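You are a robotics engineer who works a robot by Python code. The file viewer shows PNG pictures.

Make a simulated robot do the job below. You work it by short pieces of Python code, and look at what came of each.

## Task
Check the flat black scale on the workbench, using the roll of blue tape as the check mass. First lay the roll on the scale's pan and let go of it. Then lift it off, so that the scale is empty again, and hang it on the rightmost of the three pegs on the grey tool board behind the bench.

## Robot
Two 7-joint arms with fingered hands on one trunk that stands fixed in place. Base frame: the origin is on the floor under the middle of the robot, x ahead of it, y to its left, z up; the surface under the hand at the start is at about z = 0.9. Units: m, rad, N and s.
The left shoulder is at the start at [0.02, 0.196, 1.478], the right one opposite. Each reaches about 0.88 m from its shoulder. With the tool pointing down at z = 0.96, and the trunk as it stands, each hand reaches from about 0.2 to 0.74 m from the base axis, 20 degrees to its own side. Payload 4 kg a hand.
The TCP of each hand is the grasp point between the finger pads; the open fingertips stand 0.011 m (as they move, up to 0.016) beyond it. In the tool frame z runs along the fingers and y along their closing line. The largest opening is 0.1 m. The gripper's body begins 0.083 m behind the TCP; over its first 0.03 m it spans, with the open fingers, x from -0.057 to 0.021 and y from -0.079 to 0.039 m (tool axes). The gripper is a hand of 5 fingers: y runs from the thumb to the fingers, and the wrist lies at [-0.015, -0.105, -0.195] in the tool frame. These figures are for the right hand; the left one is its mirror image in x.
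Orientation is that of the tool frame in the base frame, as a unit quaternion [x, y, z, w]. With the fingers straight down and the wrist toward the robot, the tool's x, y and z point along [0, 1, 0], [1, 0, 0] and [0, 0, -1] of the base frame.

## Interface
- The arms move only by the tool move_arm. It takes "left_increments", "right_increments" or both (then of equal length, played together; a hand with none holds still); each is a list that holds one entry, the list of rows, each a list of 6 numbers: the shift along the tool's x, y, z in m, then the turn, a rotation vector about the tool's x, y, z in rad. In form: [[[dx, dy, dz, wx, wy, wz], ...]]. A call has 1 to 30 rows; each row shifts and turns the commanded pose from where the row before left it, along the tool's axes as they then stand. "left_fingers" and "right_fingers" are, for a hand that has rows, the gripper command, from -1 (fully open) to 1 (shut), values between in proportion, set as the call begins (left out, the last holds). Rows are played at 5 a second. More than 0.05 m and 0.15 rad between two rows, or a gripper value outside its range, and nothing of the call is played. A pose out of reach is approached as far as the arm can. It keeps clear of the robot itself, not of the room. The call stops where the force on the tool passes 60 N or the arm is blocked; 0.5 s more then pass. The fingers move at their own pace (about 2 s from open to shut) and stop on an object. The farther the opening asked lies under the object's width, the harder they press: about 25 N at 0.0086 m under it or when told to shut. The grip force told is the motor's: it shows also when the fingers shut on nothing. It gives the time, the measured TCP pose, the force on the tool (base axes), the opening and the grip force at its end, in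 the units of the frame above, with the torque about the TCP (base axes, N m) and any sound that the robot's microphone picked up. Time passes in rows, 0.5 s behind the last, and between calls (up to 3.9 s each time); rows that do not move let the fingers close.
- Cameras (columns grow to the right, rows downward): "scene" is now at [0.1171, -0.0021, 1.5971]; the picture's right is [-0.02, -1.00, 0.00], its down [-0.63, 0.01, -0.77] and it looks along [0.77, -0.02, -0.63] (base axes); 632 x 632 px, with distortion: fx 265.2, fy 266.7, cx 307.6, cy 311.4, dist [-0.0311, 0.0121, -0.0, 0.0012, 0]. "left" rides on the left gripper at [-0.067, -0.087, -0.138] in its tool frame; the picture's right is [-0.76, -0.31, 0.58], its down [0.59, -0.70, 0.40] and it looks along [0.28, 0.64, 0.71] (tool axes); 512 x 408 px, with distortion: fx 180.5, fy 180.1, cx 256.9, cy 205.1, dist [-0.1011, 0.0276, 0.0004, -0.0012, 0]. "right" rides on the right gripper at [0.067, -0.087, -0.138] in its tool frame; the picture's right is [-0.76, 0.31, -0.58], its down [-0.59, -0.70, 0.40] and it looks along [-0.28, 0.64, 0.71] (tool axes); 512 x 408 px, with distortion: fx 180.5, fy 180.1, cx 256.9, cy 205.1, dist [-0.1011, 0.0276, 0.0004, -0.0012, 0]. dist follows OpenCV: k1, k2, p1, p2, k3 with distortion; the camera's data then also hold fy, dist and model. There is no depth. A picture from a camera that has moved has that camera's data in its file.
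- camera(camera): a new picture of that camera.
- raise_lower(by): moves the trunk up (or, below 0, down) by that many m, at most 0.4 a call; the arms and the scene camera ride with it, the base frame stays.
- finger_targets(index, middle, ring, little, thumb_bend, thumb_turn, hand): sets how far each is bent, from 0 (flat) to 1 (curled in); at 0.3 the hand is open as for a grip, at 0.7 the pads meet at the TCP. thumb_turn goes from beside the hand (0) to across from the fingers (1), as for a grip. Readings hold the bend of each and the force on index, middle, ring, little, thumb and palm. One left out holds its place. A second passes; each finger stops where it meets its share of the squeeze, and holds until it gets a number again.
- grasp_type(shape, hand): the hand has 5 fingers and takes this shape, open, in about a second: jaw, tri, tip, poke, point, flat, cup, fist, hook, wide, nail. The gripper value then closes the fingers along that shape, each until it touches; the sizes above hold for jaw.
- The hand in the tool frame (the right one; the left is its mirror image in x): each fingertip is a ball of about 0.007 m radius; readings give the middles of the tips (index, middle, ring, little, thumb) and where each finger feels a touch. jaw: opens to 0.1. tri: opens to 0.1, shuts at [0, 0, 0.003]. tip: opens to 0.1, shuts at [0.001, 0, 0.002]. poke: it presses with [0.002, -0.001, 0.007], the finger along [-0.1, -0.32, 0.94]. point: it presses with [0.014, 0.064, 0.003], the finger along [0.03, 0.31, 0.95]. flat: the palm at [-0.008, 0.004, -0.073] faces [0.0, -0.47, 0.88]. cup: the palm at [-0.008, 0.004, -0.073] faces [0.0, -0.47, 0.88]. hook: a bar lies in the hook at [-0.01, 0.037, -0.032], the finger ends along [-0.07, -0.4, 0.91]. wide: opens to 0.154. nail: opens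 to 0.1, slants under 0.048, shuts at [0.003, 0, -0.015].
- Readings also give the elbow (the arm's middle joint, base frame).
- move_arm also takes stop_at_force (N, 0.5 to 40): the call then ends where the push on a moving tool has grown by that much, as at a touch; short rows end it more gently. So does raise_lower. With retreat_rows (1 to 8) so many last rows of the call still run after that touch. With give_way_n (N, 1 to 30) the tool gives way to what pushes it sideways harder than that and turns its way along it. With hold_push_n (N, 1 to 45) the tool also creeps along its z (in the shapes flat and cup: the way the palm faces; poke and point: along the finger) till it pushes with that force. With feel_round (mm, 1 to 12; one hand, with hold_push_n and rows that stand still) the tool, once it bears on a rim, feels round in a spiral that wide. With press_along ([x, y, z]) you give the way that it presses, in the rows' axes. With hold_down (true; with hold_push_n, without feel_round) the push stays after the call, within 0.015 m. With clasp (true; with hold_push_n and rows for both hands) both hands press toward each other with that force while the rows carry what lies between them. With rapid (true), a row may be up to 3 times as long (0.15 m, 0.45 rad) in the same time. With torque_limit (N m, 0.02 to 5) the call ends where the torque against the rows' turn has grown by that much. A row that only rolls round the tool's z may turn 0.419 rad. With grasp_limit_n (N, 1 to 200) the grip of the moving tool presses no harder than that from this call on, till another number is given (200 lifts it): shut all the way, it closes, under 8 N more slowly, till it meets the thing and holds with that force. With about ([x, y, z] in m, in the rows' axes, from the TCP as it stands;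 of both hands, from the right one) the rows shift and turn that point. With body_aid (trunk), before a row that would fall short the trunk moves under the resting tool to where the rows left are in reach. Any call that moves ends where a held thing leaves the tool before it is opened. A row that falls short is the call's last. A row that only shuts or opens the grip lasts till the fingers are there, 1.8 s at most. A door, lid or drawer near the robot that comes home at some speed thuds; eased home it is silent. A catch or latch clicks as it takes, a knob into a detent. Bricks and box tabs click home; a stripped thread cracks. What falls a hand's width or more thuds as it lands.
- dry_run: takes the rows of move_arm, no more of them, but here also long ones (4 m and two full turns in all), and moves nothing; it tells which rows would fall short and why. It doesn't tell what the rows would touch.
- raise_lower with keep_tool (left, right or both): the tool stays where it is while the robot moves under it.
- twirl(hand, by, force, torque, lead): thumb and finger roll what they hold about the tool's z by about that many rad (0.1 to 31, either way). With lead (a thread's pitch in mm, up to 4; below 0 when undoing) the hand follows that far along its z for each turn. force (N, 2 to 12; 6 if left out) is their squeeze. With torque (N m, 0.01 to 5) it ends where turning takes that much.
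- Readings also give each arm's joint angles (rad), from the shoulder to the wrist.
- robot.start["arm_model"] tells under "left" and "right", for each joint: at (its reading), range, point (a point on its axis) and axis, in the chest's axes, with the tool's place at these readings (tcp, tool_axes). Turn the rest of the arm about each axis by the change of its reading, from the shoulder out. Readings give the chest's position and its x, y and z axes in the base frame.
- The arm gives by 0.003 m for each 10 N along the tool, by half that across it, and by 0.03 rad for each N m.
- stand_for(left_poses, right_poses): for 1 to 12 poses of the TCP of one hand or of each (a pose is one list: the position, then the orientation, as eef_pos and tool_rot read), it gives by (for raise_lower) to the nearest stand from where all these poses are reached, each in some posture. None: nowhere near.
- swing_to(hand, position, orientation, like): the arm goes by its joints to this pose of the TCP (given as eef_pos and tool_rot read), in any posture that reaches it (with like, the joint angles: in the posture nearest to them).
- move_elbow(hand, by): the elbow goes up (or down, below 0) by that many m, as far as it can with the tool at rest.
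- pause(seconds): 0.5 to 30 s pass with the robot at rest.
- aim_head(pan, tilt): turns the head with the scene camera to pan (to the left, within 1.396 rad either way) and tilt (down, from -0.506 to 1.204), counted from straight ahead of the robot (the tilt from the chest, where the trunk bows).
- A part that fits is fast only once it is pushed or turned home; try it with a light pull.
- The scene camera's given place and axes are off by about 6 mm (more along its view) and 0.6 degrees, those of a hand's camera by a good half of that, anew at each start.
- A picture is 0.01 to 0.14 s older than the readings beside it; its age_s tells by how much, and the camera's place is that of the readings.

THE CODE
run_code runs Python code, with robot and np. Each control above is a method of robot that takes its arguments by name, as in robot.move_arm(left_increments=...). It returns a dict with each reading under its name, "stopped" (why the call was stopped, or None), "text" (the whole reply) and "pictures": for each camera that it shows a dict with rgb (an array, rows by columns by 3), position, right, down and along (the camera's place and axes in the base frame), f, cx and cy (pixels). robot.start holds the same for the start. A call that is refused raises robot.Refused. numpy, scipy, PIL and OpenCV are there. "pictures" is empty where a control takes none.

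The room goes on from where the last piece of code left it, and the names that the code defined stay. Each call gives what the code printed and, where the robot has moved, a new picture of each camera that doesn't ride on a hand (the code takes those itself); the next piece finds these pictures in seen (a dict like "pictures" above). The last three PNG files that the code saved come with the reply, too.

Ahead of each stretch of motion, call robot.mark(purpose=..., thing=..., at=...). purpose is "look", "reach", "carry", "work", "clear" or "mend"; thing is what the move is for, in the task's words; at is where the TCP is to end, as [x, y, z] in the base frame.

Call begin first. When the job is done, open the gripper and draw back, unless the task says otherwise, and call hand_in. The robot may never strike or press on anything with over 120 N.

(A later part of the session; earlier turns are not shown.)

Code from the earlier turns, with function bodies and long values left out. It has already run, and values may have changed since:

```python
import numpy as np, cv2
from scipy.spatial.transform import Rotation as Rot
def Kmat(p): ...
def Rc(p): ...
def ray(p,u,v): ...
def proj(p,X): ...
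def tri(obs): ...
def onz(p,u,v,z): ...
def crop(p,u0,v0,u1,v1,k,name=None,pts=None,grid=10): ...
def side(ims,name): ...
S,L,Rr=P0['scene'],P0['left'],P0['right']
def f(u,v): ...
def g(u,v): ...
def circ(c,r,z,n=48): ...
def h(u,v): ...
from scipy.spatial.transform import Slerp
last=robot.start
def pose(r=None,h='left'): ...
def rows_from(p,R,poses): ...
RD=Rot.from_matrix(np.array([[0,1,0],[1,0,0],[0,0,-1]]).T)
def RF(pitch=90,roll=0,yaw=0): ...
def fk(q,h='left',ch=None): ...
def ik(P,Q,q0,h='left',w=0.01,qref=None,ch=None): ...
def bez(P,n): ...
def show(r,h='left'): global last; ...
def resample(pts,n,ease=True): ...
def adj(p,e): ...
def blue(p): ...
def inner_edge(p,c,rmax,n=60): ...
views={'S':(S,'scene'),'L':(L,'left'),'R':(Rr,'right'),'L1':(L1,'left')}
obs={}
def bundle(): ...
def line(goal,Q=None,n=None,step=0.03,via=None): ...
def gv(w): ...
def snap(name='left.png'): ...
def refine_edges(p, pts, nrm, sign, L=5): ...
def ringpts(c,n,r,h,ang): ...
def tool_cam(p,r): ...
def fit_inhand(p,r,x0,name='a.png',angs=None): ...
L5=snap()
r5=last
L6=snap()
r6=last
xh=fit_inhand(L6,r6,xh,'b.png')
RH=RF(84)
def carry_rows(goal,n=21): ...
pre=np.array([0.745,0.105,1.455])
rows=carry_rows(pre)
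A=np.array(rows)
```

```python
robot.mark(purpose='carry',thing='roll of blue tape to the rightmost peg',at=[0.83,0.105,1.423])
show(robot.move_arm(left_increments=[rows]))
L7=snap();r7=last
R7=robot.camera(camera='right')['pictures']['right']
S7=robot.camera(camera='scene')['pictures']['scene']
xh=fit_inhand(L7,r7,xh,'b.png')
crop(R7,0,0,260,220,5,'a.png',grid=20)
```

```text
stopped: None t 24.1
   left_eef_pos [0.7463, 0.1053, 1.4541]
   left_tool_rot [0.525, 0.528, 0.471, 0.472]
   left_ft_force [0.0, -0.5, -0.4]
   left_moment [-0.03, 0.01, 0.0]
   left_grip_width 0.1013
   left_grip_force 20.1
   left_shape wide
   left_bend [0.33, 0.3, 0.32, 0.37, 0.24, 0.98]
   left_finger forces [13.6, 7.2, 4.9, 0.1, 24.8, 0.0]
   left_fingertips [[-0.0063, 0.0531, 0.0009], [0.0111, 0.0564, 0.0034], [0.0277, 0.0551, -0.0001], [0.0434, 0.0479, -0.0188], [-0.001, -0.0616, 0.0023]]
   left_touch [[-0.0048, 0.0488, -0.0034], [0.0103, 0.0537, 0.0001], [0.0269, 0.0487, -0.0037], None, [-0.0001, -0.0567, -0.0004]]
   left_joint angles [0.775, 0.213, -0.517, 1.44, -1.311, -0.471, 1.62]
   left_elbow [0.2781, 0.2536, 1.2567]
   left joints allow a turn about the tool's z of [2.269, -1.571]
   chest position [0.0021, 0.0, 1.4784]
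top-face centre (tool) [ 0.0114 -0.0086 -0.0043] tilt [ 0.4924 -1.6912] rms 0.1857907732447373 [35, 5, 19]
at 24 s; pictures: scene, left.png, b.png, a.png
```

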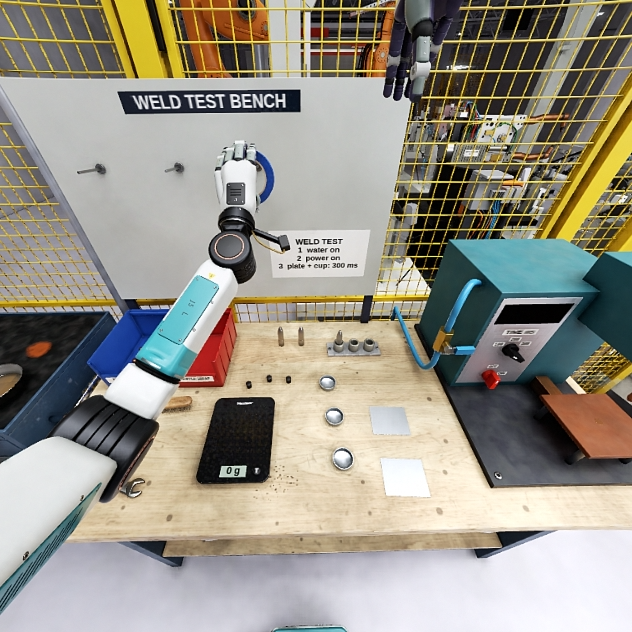

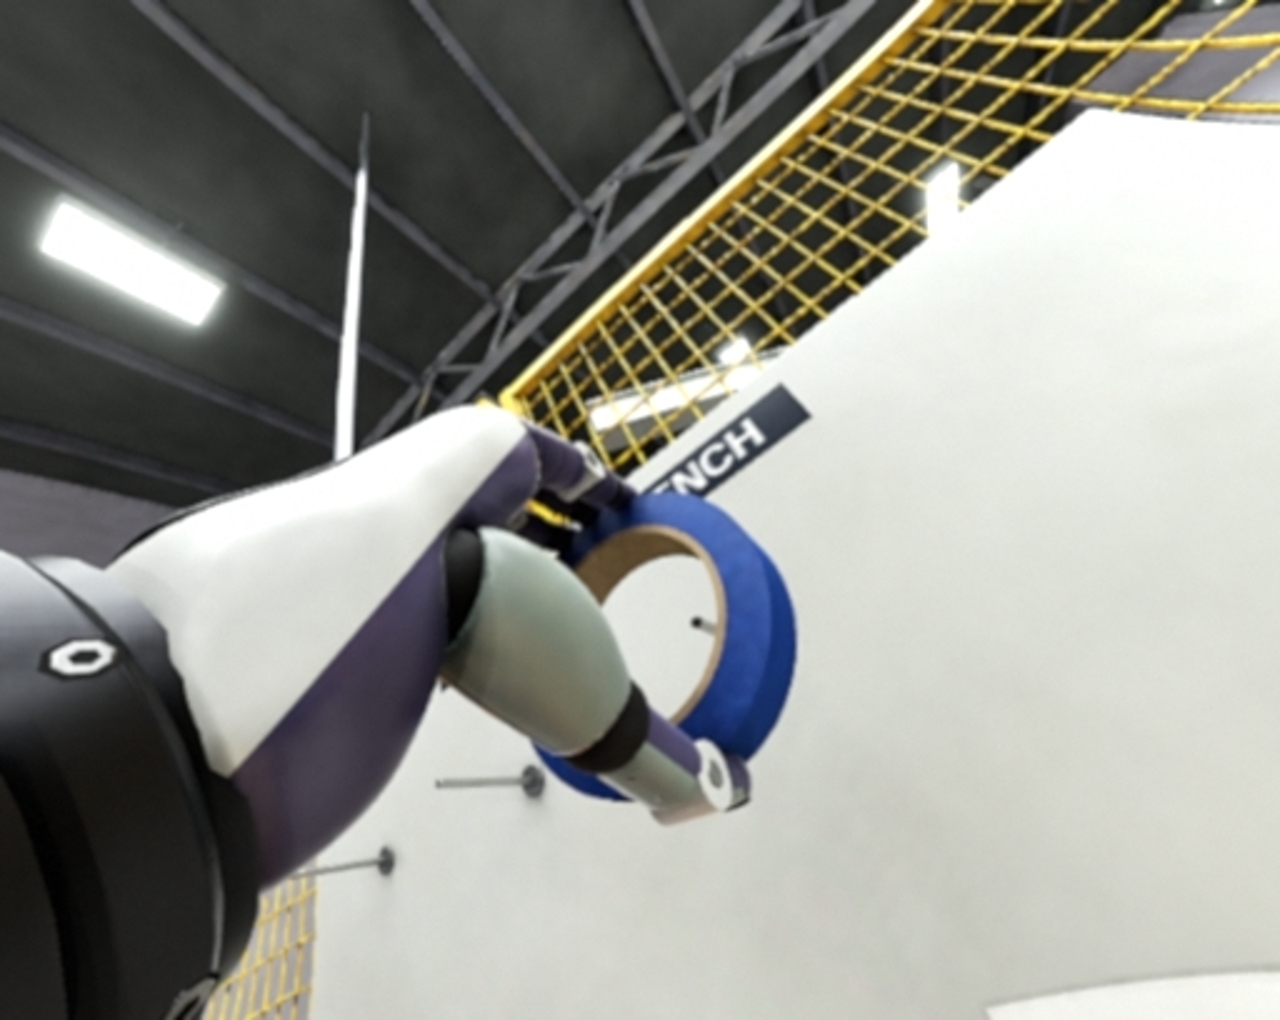

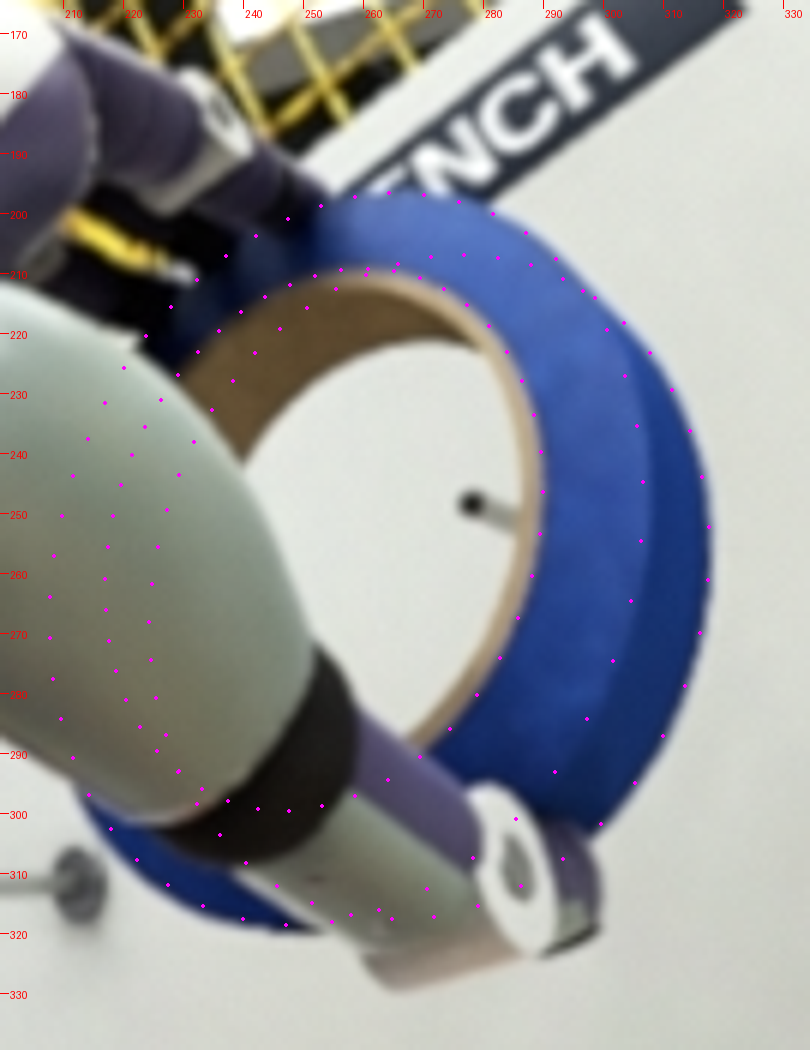

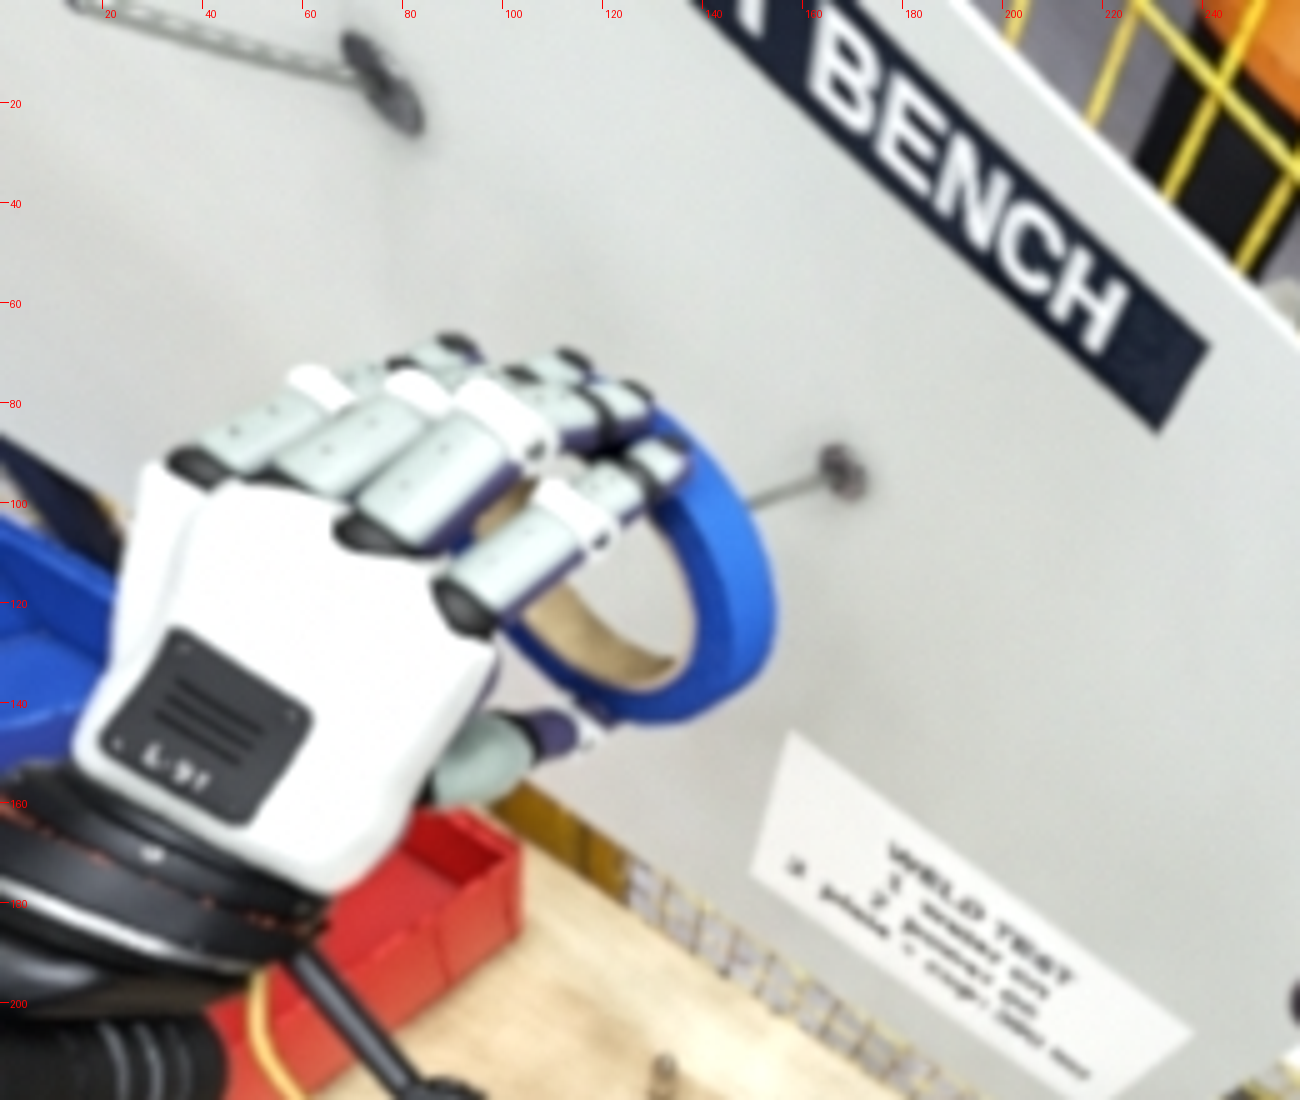

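```python
views['L7']=(L7,'left');views['R7']=(R7,'right')
obs['pegt']['L7']=(278.1,248.4);obs['peg2b']['L7']=(212.6,312.2);obs['peg2t']['L7']=f(438,784)
obs['titleTR']['L7']=f(781,381);obs['titleBR']['L7']=f(812,415);obs['signTL']['L7']=f(985,1008)
obs['pegb']['R7']=(168,94)
E,rl,X=bundle()
xh=fit_inhand(L7,r7,xh,'b.png')
P,Q=pose(r7)
for n in ['pegt','pegb']: print(n,'in tool',Q.inv().apply(X[n]-P))
print('roll top centre in base',P+Q.apply(xh[:3]))
n=np.array([xh[3],xh[4],1]);a=np.linspace(0,2*np.pi,48)
ring=np.vstack([P+Q.apply(ringpts(xh[:3],n,rad,hh,a)) for rad,hh in [(0.038,0),(0.0553,0),(0.0553,.025)]])
side([crop(R7,80,65,180,160,8,None,proj(adj(R7,E['right']),np.vstack([ring,X['pegt']]))),crop(S7,205,130,290,220,8,None,proj(adj(S7,E['scene']),ring))],'a.png')
```

```text
rms 0.4401031493586563
[[-0.0034  0.0006  0.0118 -0.0079 -0.0002  0.0007]
 [ 0.     -0.0009  0.0053 -0.0018 -0.0004  0.0002]
 [ 0.0026 -0.0021  0.0011 -0.0007  0.0017 -0.0009]]
roll [0.4541 0.0203 0.9251 0.0414]
sd roll [0.0011 0.0019 0.0014 0.0002]
cap2 [0.6285 0.1103 0.9082]
cap3 [0.6237 0.0499 0.9097]
cup1 [ 0.6101 -0.0698  0.9084]
cup2 [ 0.4993 -0.0802  0.9086]
cup3 [ 0.3872 -0.0896  0.9148]
plateTL [ 0.5333 -0.1843  0.8964]
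plateTR [ 0.5247 -0.2816  0.9002]
plateBL [ 0.4525 -0.1788  0.8982]
signBL [0.8737 0.0994 1.1193]
signTL [0.8725 0.0994 1.2789]
btn [0.3628 0.1156 0.9192]
dispTL [0.3774 0.2017 0.9161]
pegb [0.8747 0.1107 1.4478]
pegt [0.7978 0.1108 1.4558]
peg2b [0.876  0.3122 1.4476]
peg2t [0.7968 0.3109 1.4552]
cap1 [0.6076 0.1703 0.9103]
plateBR [ 0.4479 -0.2786  0.8973]
signTR [ 0.8748 -0.201   1.2781]
signBR [ 0.8732 -0.2015  1.1198]
titleTR [0.8763 0.0002 1.5974]
titleBR [0.8774 0.0002 1.5592]
logo [0.5388 0.1707 0.9203]
top-face centre (tool) [ 0.0116 -0.005  -0.0026] tilt [ 0.4898 -1.7137] rms 0.19085587834861484 [35, 5, 19]
pegt in tool [0.0054 0.0073 0.051 ]
pegb in tool [0.0051 0.0079 0.1283]
roll top centre in base [0.7431 0.1169 1.4493]
at 24 s; pictures: b.png, a.png
```

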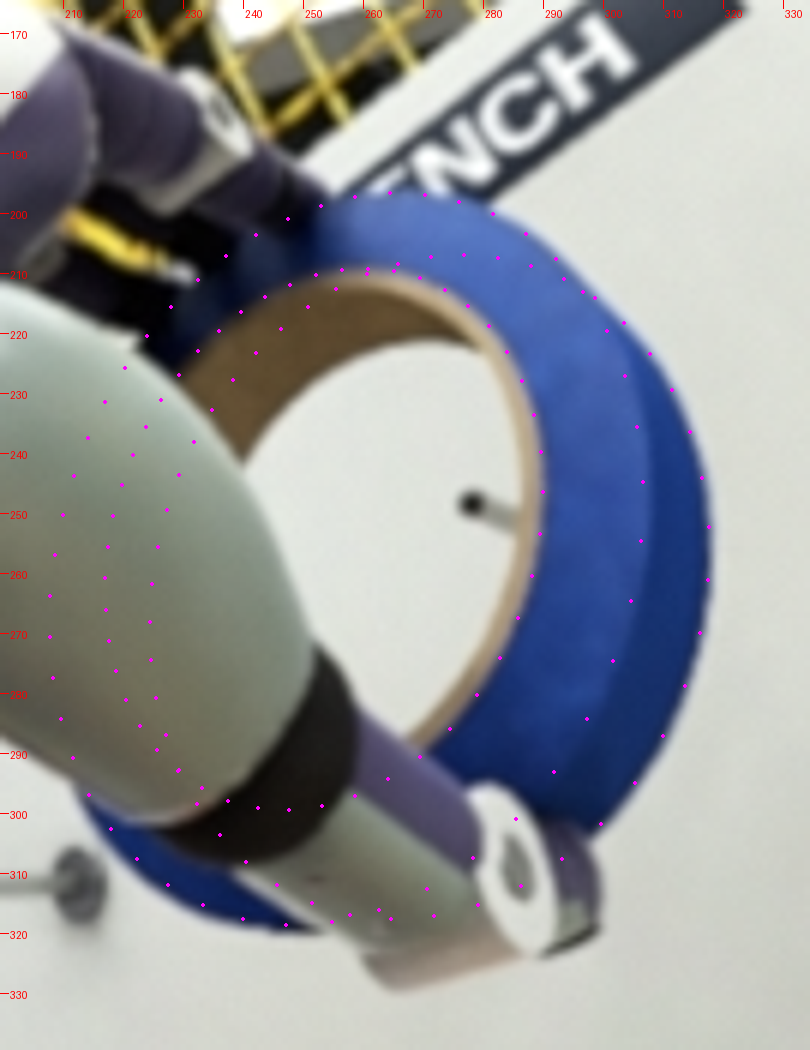

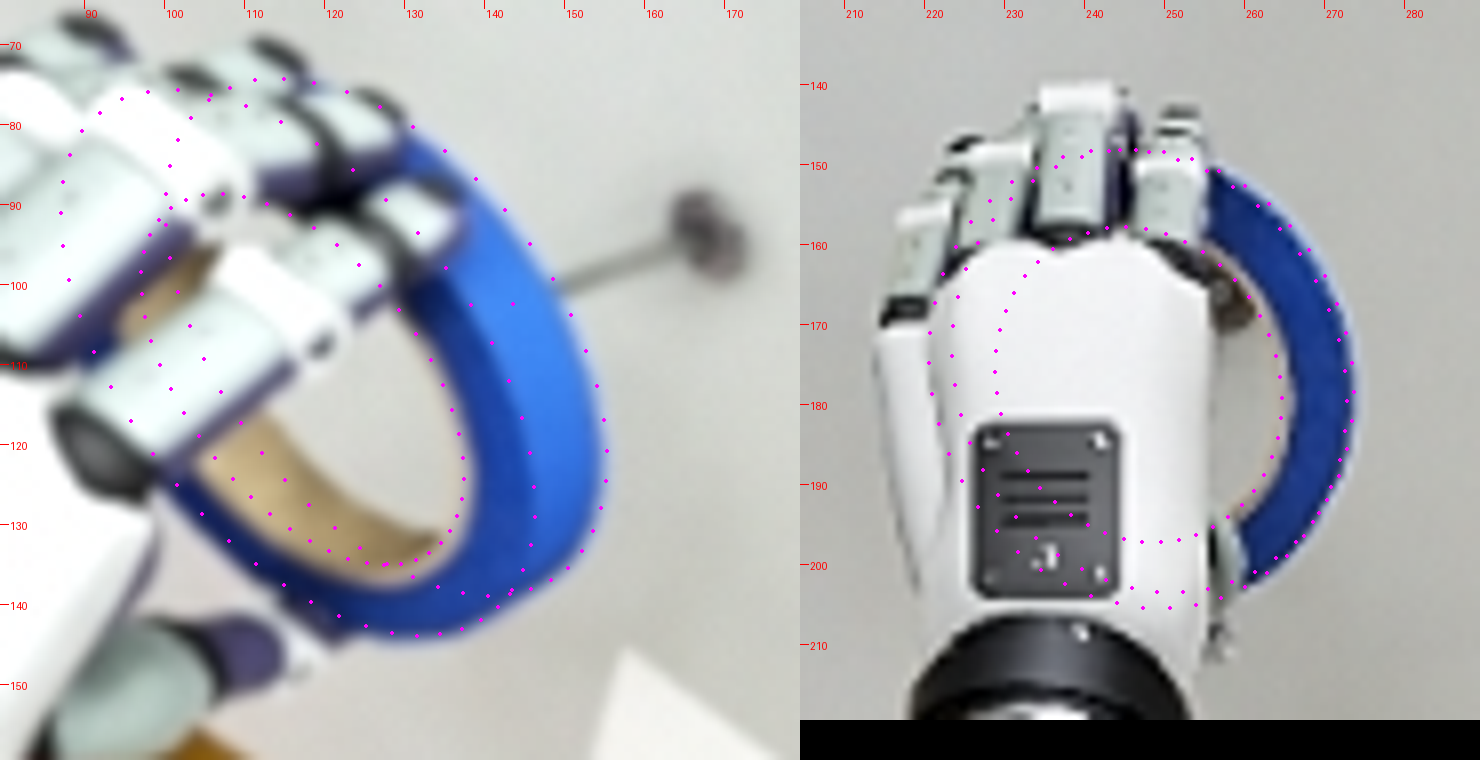

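```python
rows=[[-0.002,0,0.016,0,0,0],[-0.003,-0.002,0.028,0,0,0],[-0.0013,-0.005,0.024,0,0,0],[0,-0.007,0.010,0,0,0],[0,-0.004,0.002,0,0,0]]
d=robot.dry_run(left_increments=[rows+[[0,-0.01,0,0,0,0]]])['text'];print(d)
if 'every row' in d:
    robot.mark(purpose='carry',thing='roll of blue tape onto the rightmost peg',at=[0.823,0.099,1.423])
    show(robot.move_arm(left_increments=[rows]))
    if last['stopped'] is None:
        show(robot.move_arm(left_increments=[[[0,-0.002,0,0,0,0]]*5],stop_at_force=2.0))
L8=snap();r8=last
R8=robot.camera(camera='right')['pictures']['right']
xh=fit_inhand(L8,r8,xh,'b.png')
P,Q=pose(r8)
for n in ['pegt','pegb']: print(n,'in tool',Q.inv().apply(X[n]-P))
crop(R8,60,40,220,190,7,'a.png',grid=20)
```

```text
every row is in reach
left fingertips at the last pose, as now bent (base frame): [[0.828, 0.093, 1.47], [0.833, 0.11, 1.473], [0.828, 0.127, 1.472], [0.81, 0.142, 1.468], [0.818, 0.098, 1.356]]
stopped: None t 25.6
   left_eef_pos [0.8237, 0.0999, 1.4282]
   left_tool_rot [0.526, 0.528, 0.471, 0.473]
   left_ft_force [-0.4, -0.4, -0.9]
   left_moment [-0.01, 0.0, -0.03]
   left_grip_width 0.0995
   left_grip_force 19.9
   left_shape wide
   left_bend [0.32, 0.3, 0.33, 0.37, 0.24, 0.98]
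   left_finger forces [12.6, 7.1, 5.6, 0.0, 23.9, 0.0]
   left_fingertips [[-0.0059, 0.0543, 0.0015], [0.0102, 0.0571, 0.0029], [0.0277, 0.054, 0.0004], [0.0434, 0.0479, -0.0188], [-0.0003, -0.0619, 0.0015]]
   left_touch [[-0.0053, 0.0494, -0.0029], [0.0099, 0.0522, -0.001], [0.0274, 0.0485, -0.0046], None, [-0.0002, -0.0562, -0.0007]]
   left_joint angles [1.007, 0.15, -0.682, 0.929, -1.726, -0.545, 2.224]
   left_elbow [0.3232, 0.2273, 1.3161]
   left joints allow a turn about the tool's z of [2.094, -2.967]
   chest position [0.0021, 0.0002, 1.4784]
stopped: stopped in row 5 (left hand): the force on the tool changed by as much as was asked; the commanded pose now lies on the row's line, as far along as the tool got t 27.0
   left_eef_pos [0.8226, 0.1002, 1.4228]
   left_tool_rot [0.526, 0.528, 0.47, 0.472]
   left_ft_force [0.1, 0.1, 0.9]
   left_moment [0.0, -0.03, -0.03]
   left_grip_width 0.1007
   left_grip_force 20.2
   left_shape wide
   left_bend [0.32, 0.3, 0.32, 0.37, 0.23, 0.98]
   left_finger forces [14.8, 6.6, 5.6, 0.1, 24.4, 0.0]
   left_fingertips [[-0.0059, 0.0543, 0.0015], [0.0102, 0.0571, 0.0029], [0.0277, 0.054, 0.0004], [0.0434, 0.0479, -0.0188], [-0.0004, -0.0615, 0.0028]]
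   left_touch [[-0.0048, 0.0494, -0.0016], [0.0099, 0.0523, 0.0005], [0.0256, 0.0485, -0.0032], None, [-0.0001, -0.056, 0.0003]]
   left_joint angles [1.002, 0.152, -0.689, 0.925, -1.733, -0.553, 2.238]
   left_elbow [0.3199, 0.228, 1.3167]
   left joints allow a turn about the tool's z of [2.094, -2.967]
   chest position [0.002, 0.0, 1.4784]
top-face centre (tool) [ 0.0098 -0.0056 -0.0054] tilt [ 1.2958 -2.5592] rms 0.11482671535779342 [31, 5, 19]
pegt in tool [ 0.0105  0.03   -0.0284]
pegb in tool [0.0104 0.0307 0.049 ]
at 27 s; pictures: scene, left.png, b.png, a.png
```

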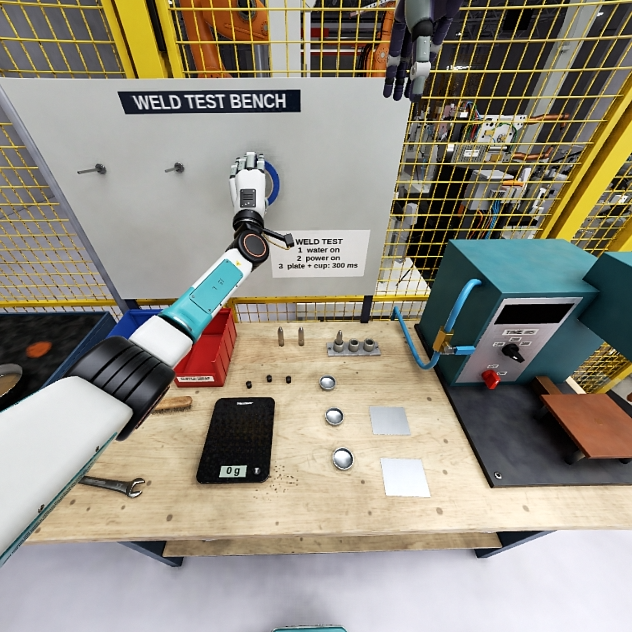

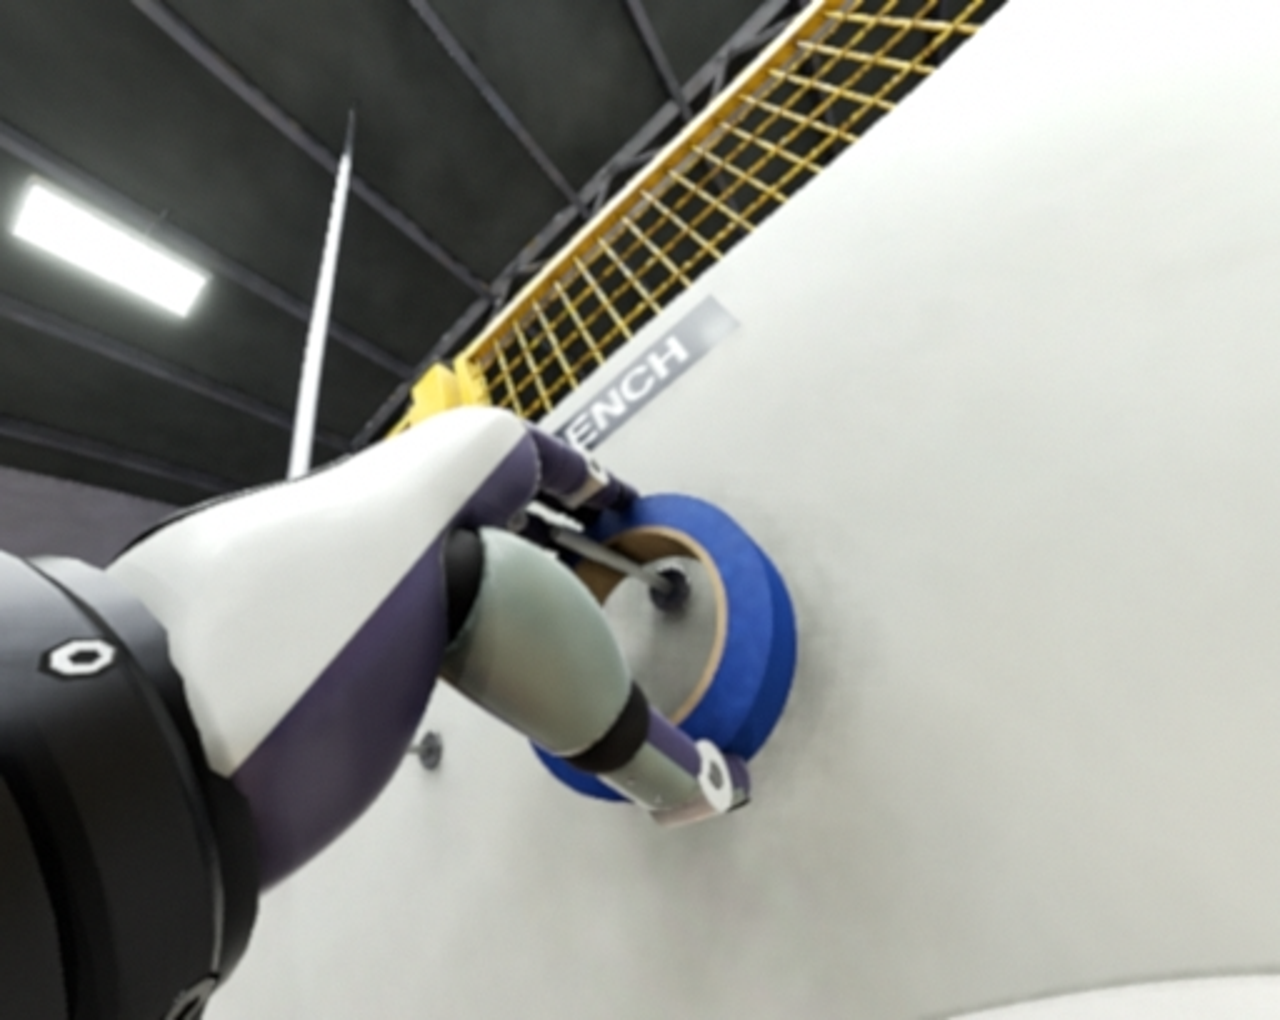

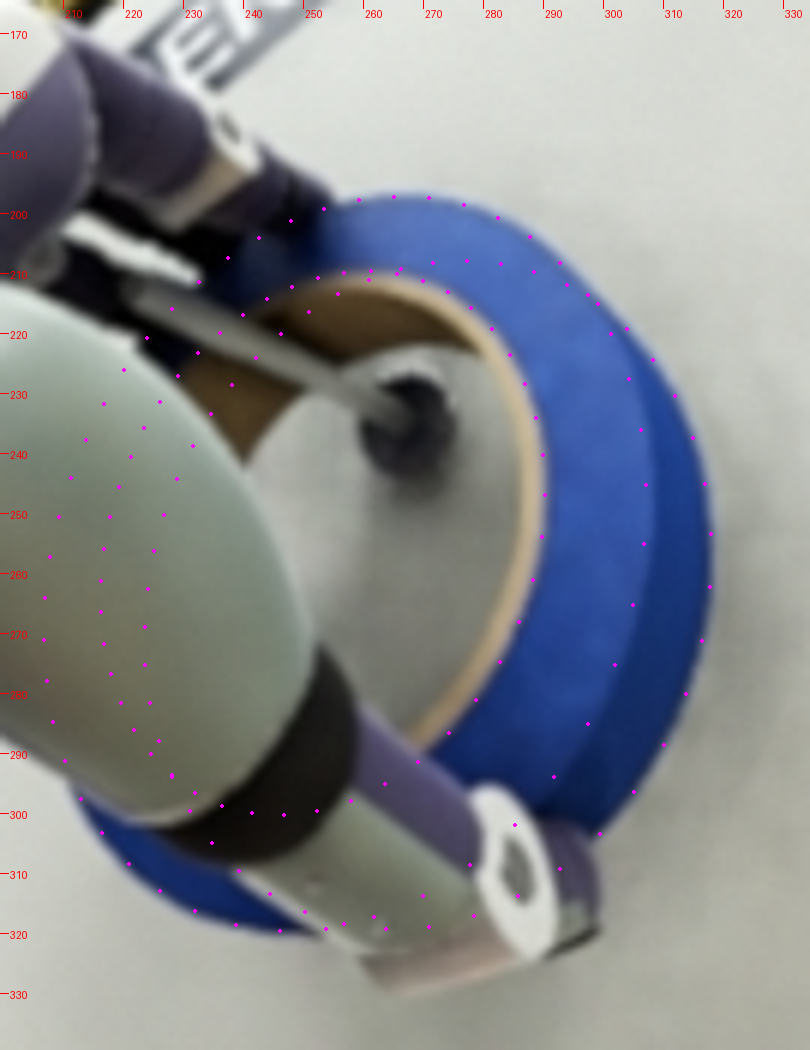

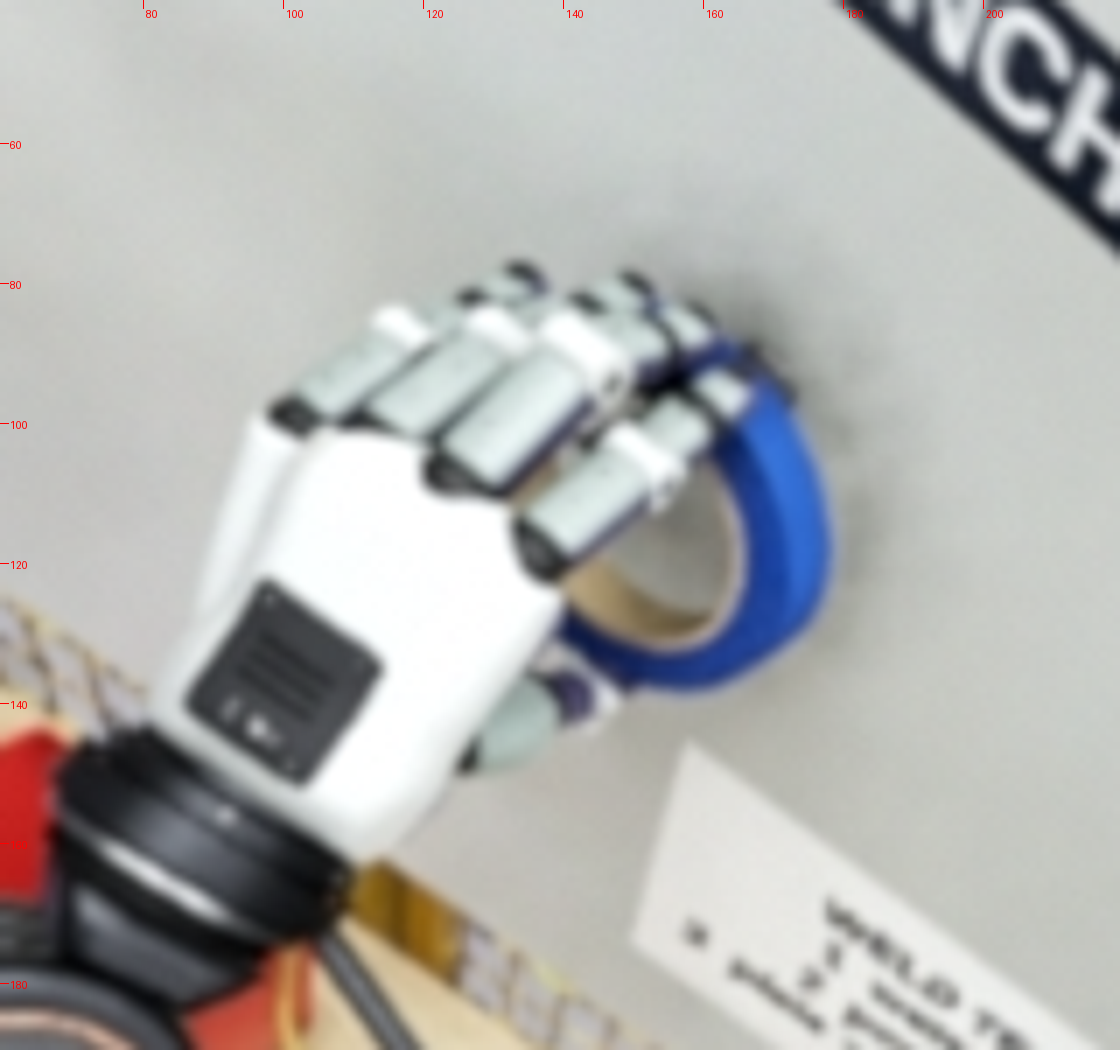

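```python
back=[[0,0,-0.012,0,0,0],[0,0,-0.028,0,0,0],[0,-0.003,-0.038,0,0,0],[0.004,-0.008,-0.038,0,0,0],[0.004,-0.008,-0.028,0,0,0],[0.002,-0.004,-0.012,0,0,0]]
print(robot.dry_run(left_increments=[back])['text'])
P,Q=pose()
robot.mark(purpose='clear',thing='roll of blue tape on the rightmost peg',at=[float(x) for x in P+Q.apply(np.array(back)[:,:3].sum(0))])
show(robot.move_arm(left_increments=[[[0]*6]],left_fingers=-1))
if max(last['left_finger forces'])<0.5:
    show(robot.move_arm(left_increments=[back]))
L9=snap();r9=last
R9=robot.camera(camera='right')['pictures']['right']
S9=robot.camera(camera='scene')['pictures']['scene']
side([crop(R9,90,50,210,170,6,None,grid=20),crop(S9,200,120,320,240,6,None,grid=20)],'a.png')
```

```text
every row is in reach
left fingertips at the last pose, as now bent (base frame): [[0.672, 0.103, 1.471], [0.675, 0.12, 1.473], [0.672, 0.137, 1.471], [0.653, 0.152, 1.468], [0.661, 0.108, 1.356]]
stopped: None t 29.1
   left_eef_pos [0.8225, 0.1002, 1.4227]
   left_tool_rot [0.525, 0.529, 0.471, 0.472]
   left_ft_force [0.3, -0.5, 0.5]
   left_mean force [0.1, -0.01, 0.15]
   left_moment [0.02, 0.01, -0.01]
   left_grip_width 0.1516
   left_grip_force 0.0
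   left_shape wide
   left_bend [0.1, 0.13, 0.1, 0.0, 0.0, 1.0]
   left_finger forces [0.0, 0.1, 0.0, 0.1, 0.0, 0.0]
   left_fingertips [[-0.0073, 0.0832, -0.0202], [0.0114, 0.0843, -0.0167], [0.0266, 0.0847, -0.0199], [0.0469, 0.0748, -0.0413], [0.0007, -0.0859, -0.014]]
   left_joint angles [1.002, 0.152, -0.689, 0.927, -1.733, -0.553, 2.236]
   left_elbow [0.3199, 0.228, 1.3167]
   left joints allow a turn about the tool's z of [2.094, -2.967]
   chest position [0.002, 0.0001, 1.4784]
stopped: None t 30.7
   left_eef_pos [0.6655, 0.1081, 1.4177]
   left_tool_rot [0.525, 0.527, 0.471, 0.473]
   left_ft_force [0.2, 0.8, 0.0]
   left_moment [0.0, 0.0, -0.01]
   left_grip_width 0.1516
   left_grip_force 0.1
   left_shape wide
   left_bend [0.1, 0.13, 0.1, 0.0, 0.0, 1.0]
   left_finger forces [0.0, 0.0, 0.0, 0.1, 0.0, 0.1]
   left_fingertips [[-0.0073, 0.0832, -0.0202], [0.0114, 0.0843, -0.0167], [0.0266, 0.0847, -0.0199], [0.0468, 0.0761, -0.0423], [0.0007, -0.0859, -0.014]]
   left_joint angles [0.546, 0.302, -0.524, 1.761, -1.239, -0.559, 1.494]
   left_elbow [0.2174, 0.2838, 1.21]
   left joints allow a turn about the tool's z of [2.269, -1.396]
   chest position [0.0017, -0.0001, 1.4781]
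at 31 s; pictures: scene, left.png, a.png
```

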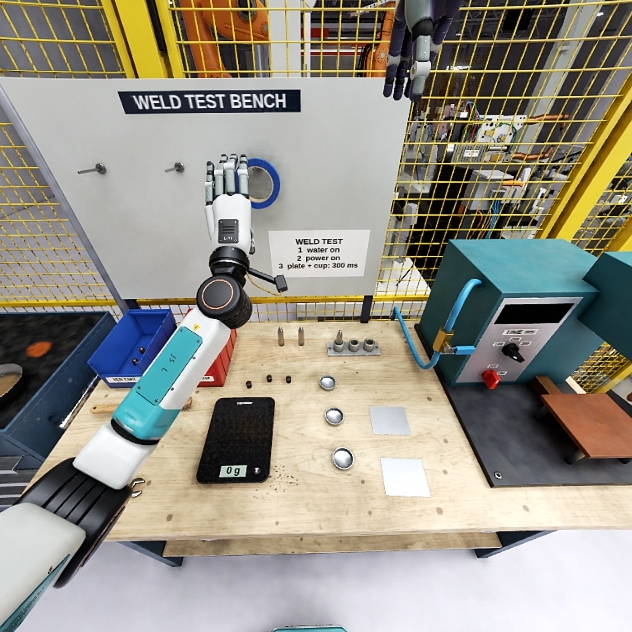

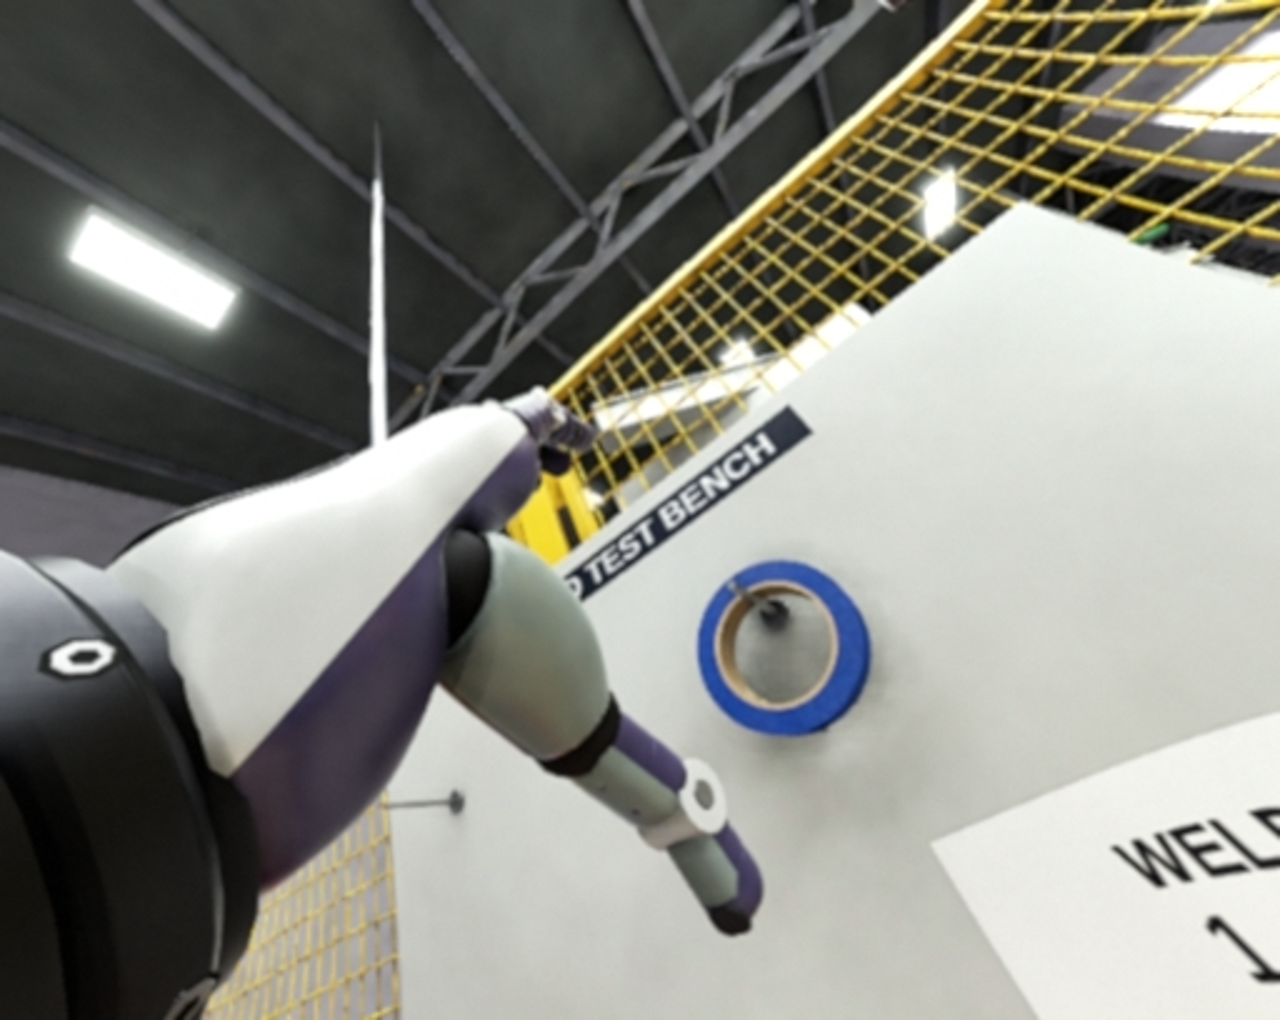

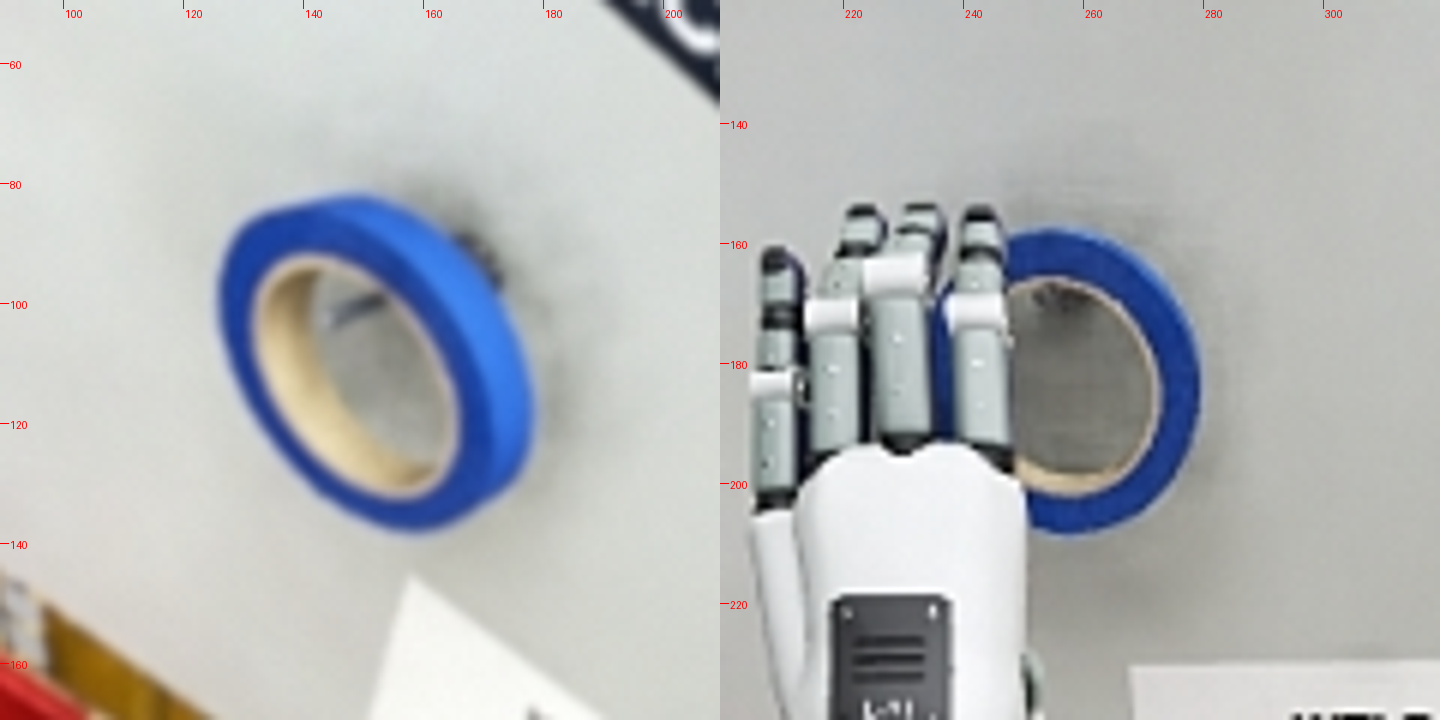

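```python
L10=robot.camera(camera='left')['pictures']['left']
S10=robot.camera(camera='scene')['pictures']['scene']
for p in (L9,L10):
    m=blue(p)[210:310,265:360]>45;v,u=np.nonzero(m);print(u.mean().round(2),v.mean().round(2),m.sum())
side([crop(S,170,280,540,520,2,None,grid=0),crop(S10,170,280,540,520,2,None,grid=0)],'a.png')
```

```text
50.87 51.13 1735
50.98 51.25 1697
at 31 s; pictures: a.png
```

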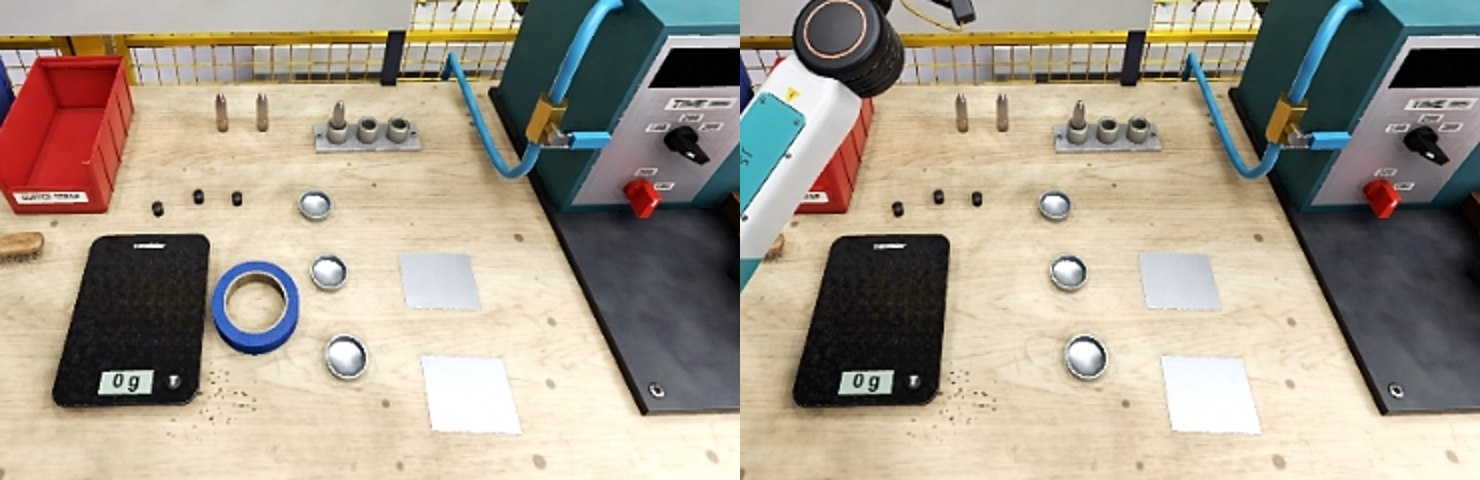

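Request:
hand_in()

```text
Handed in.
```

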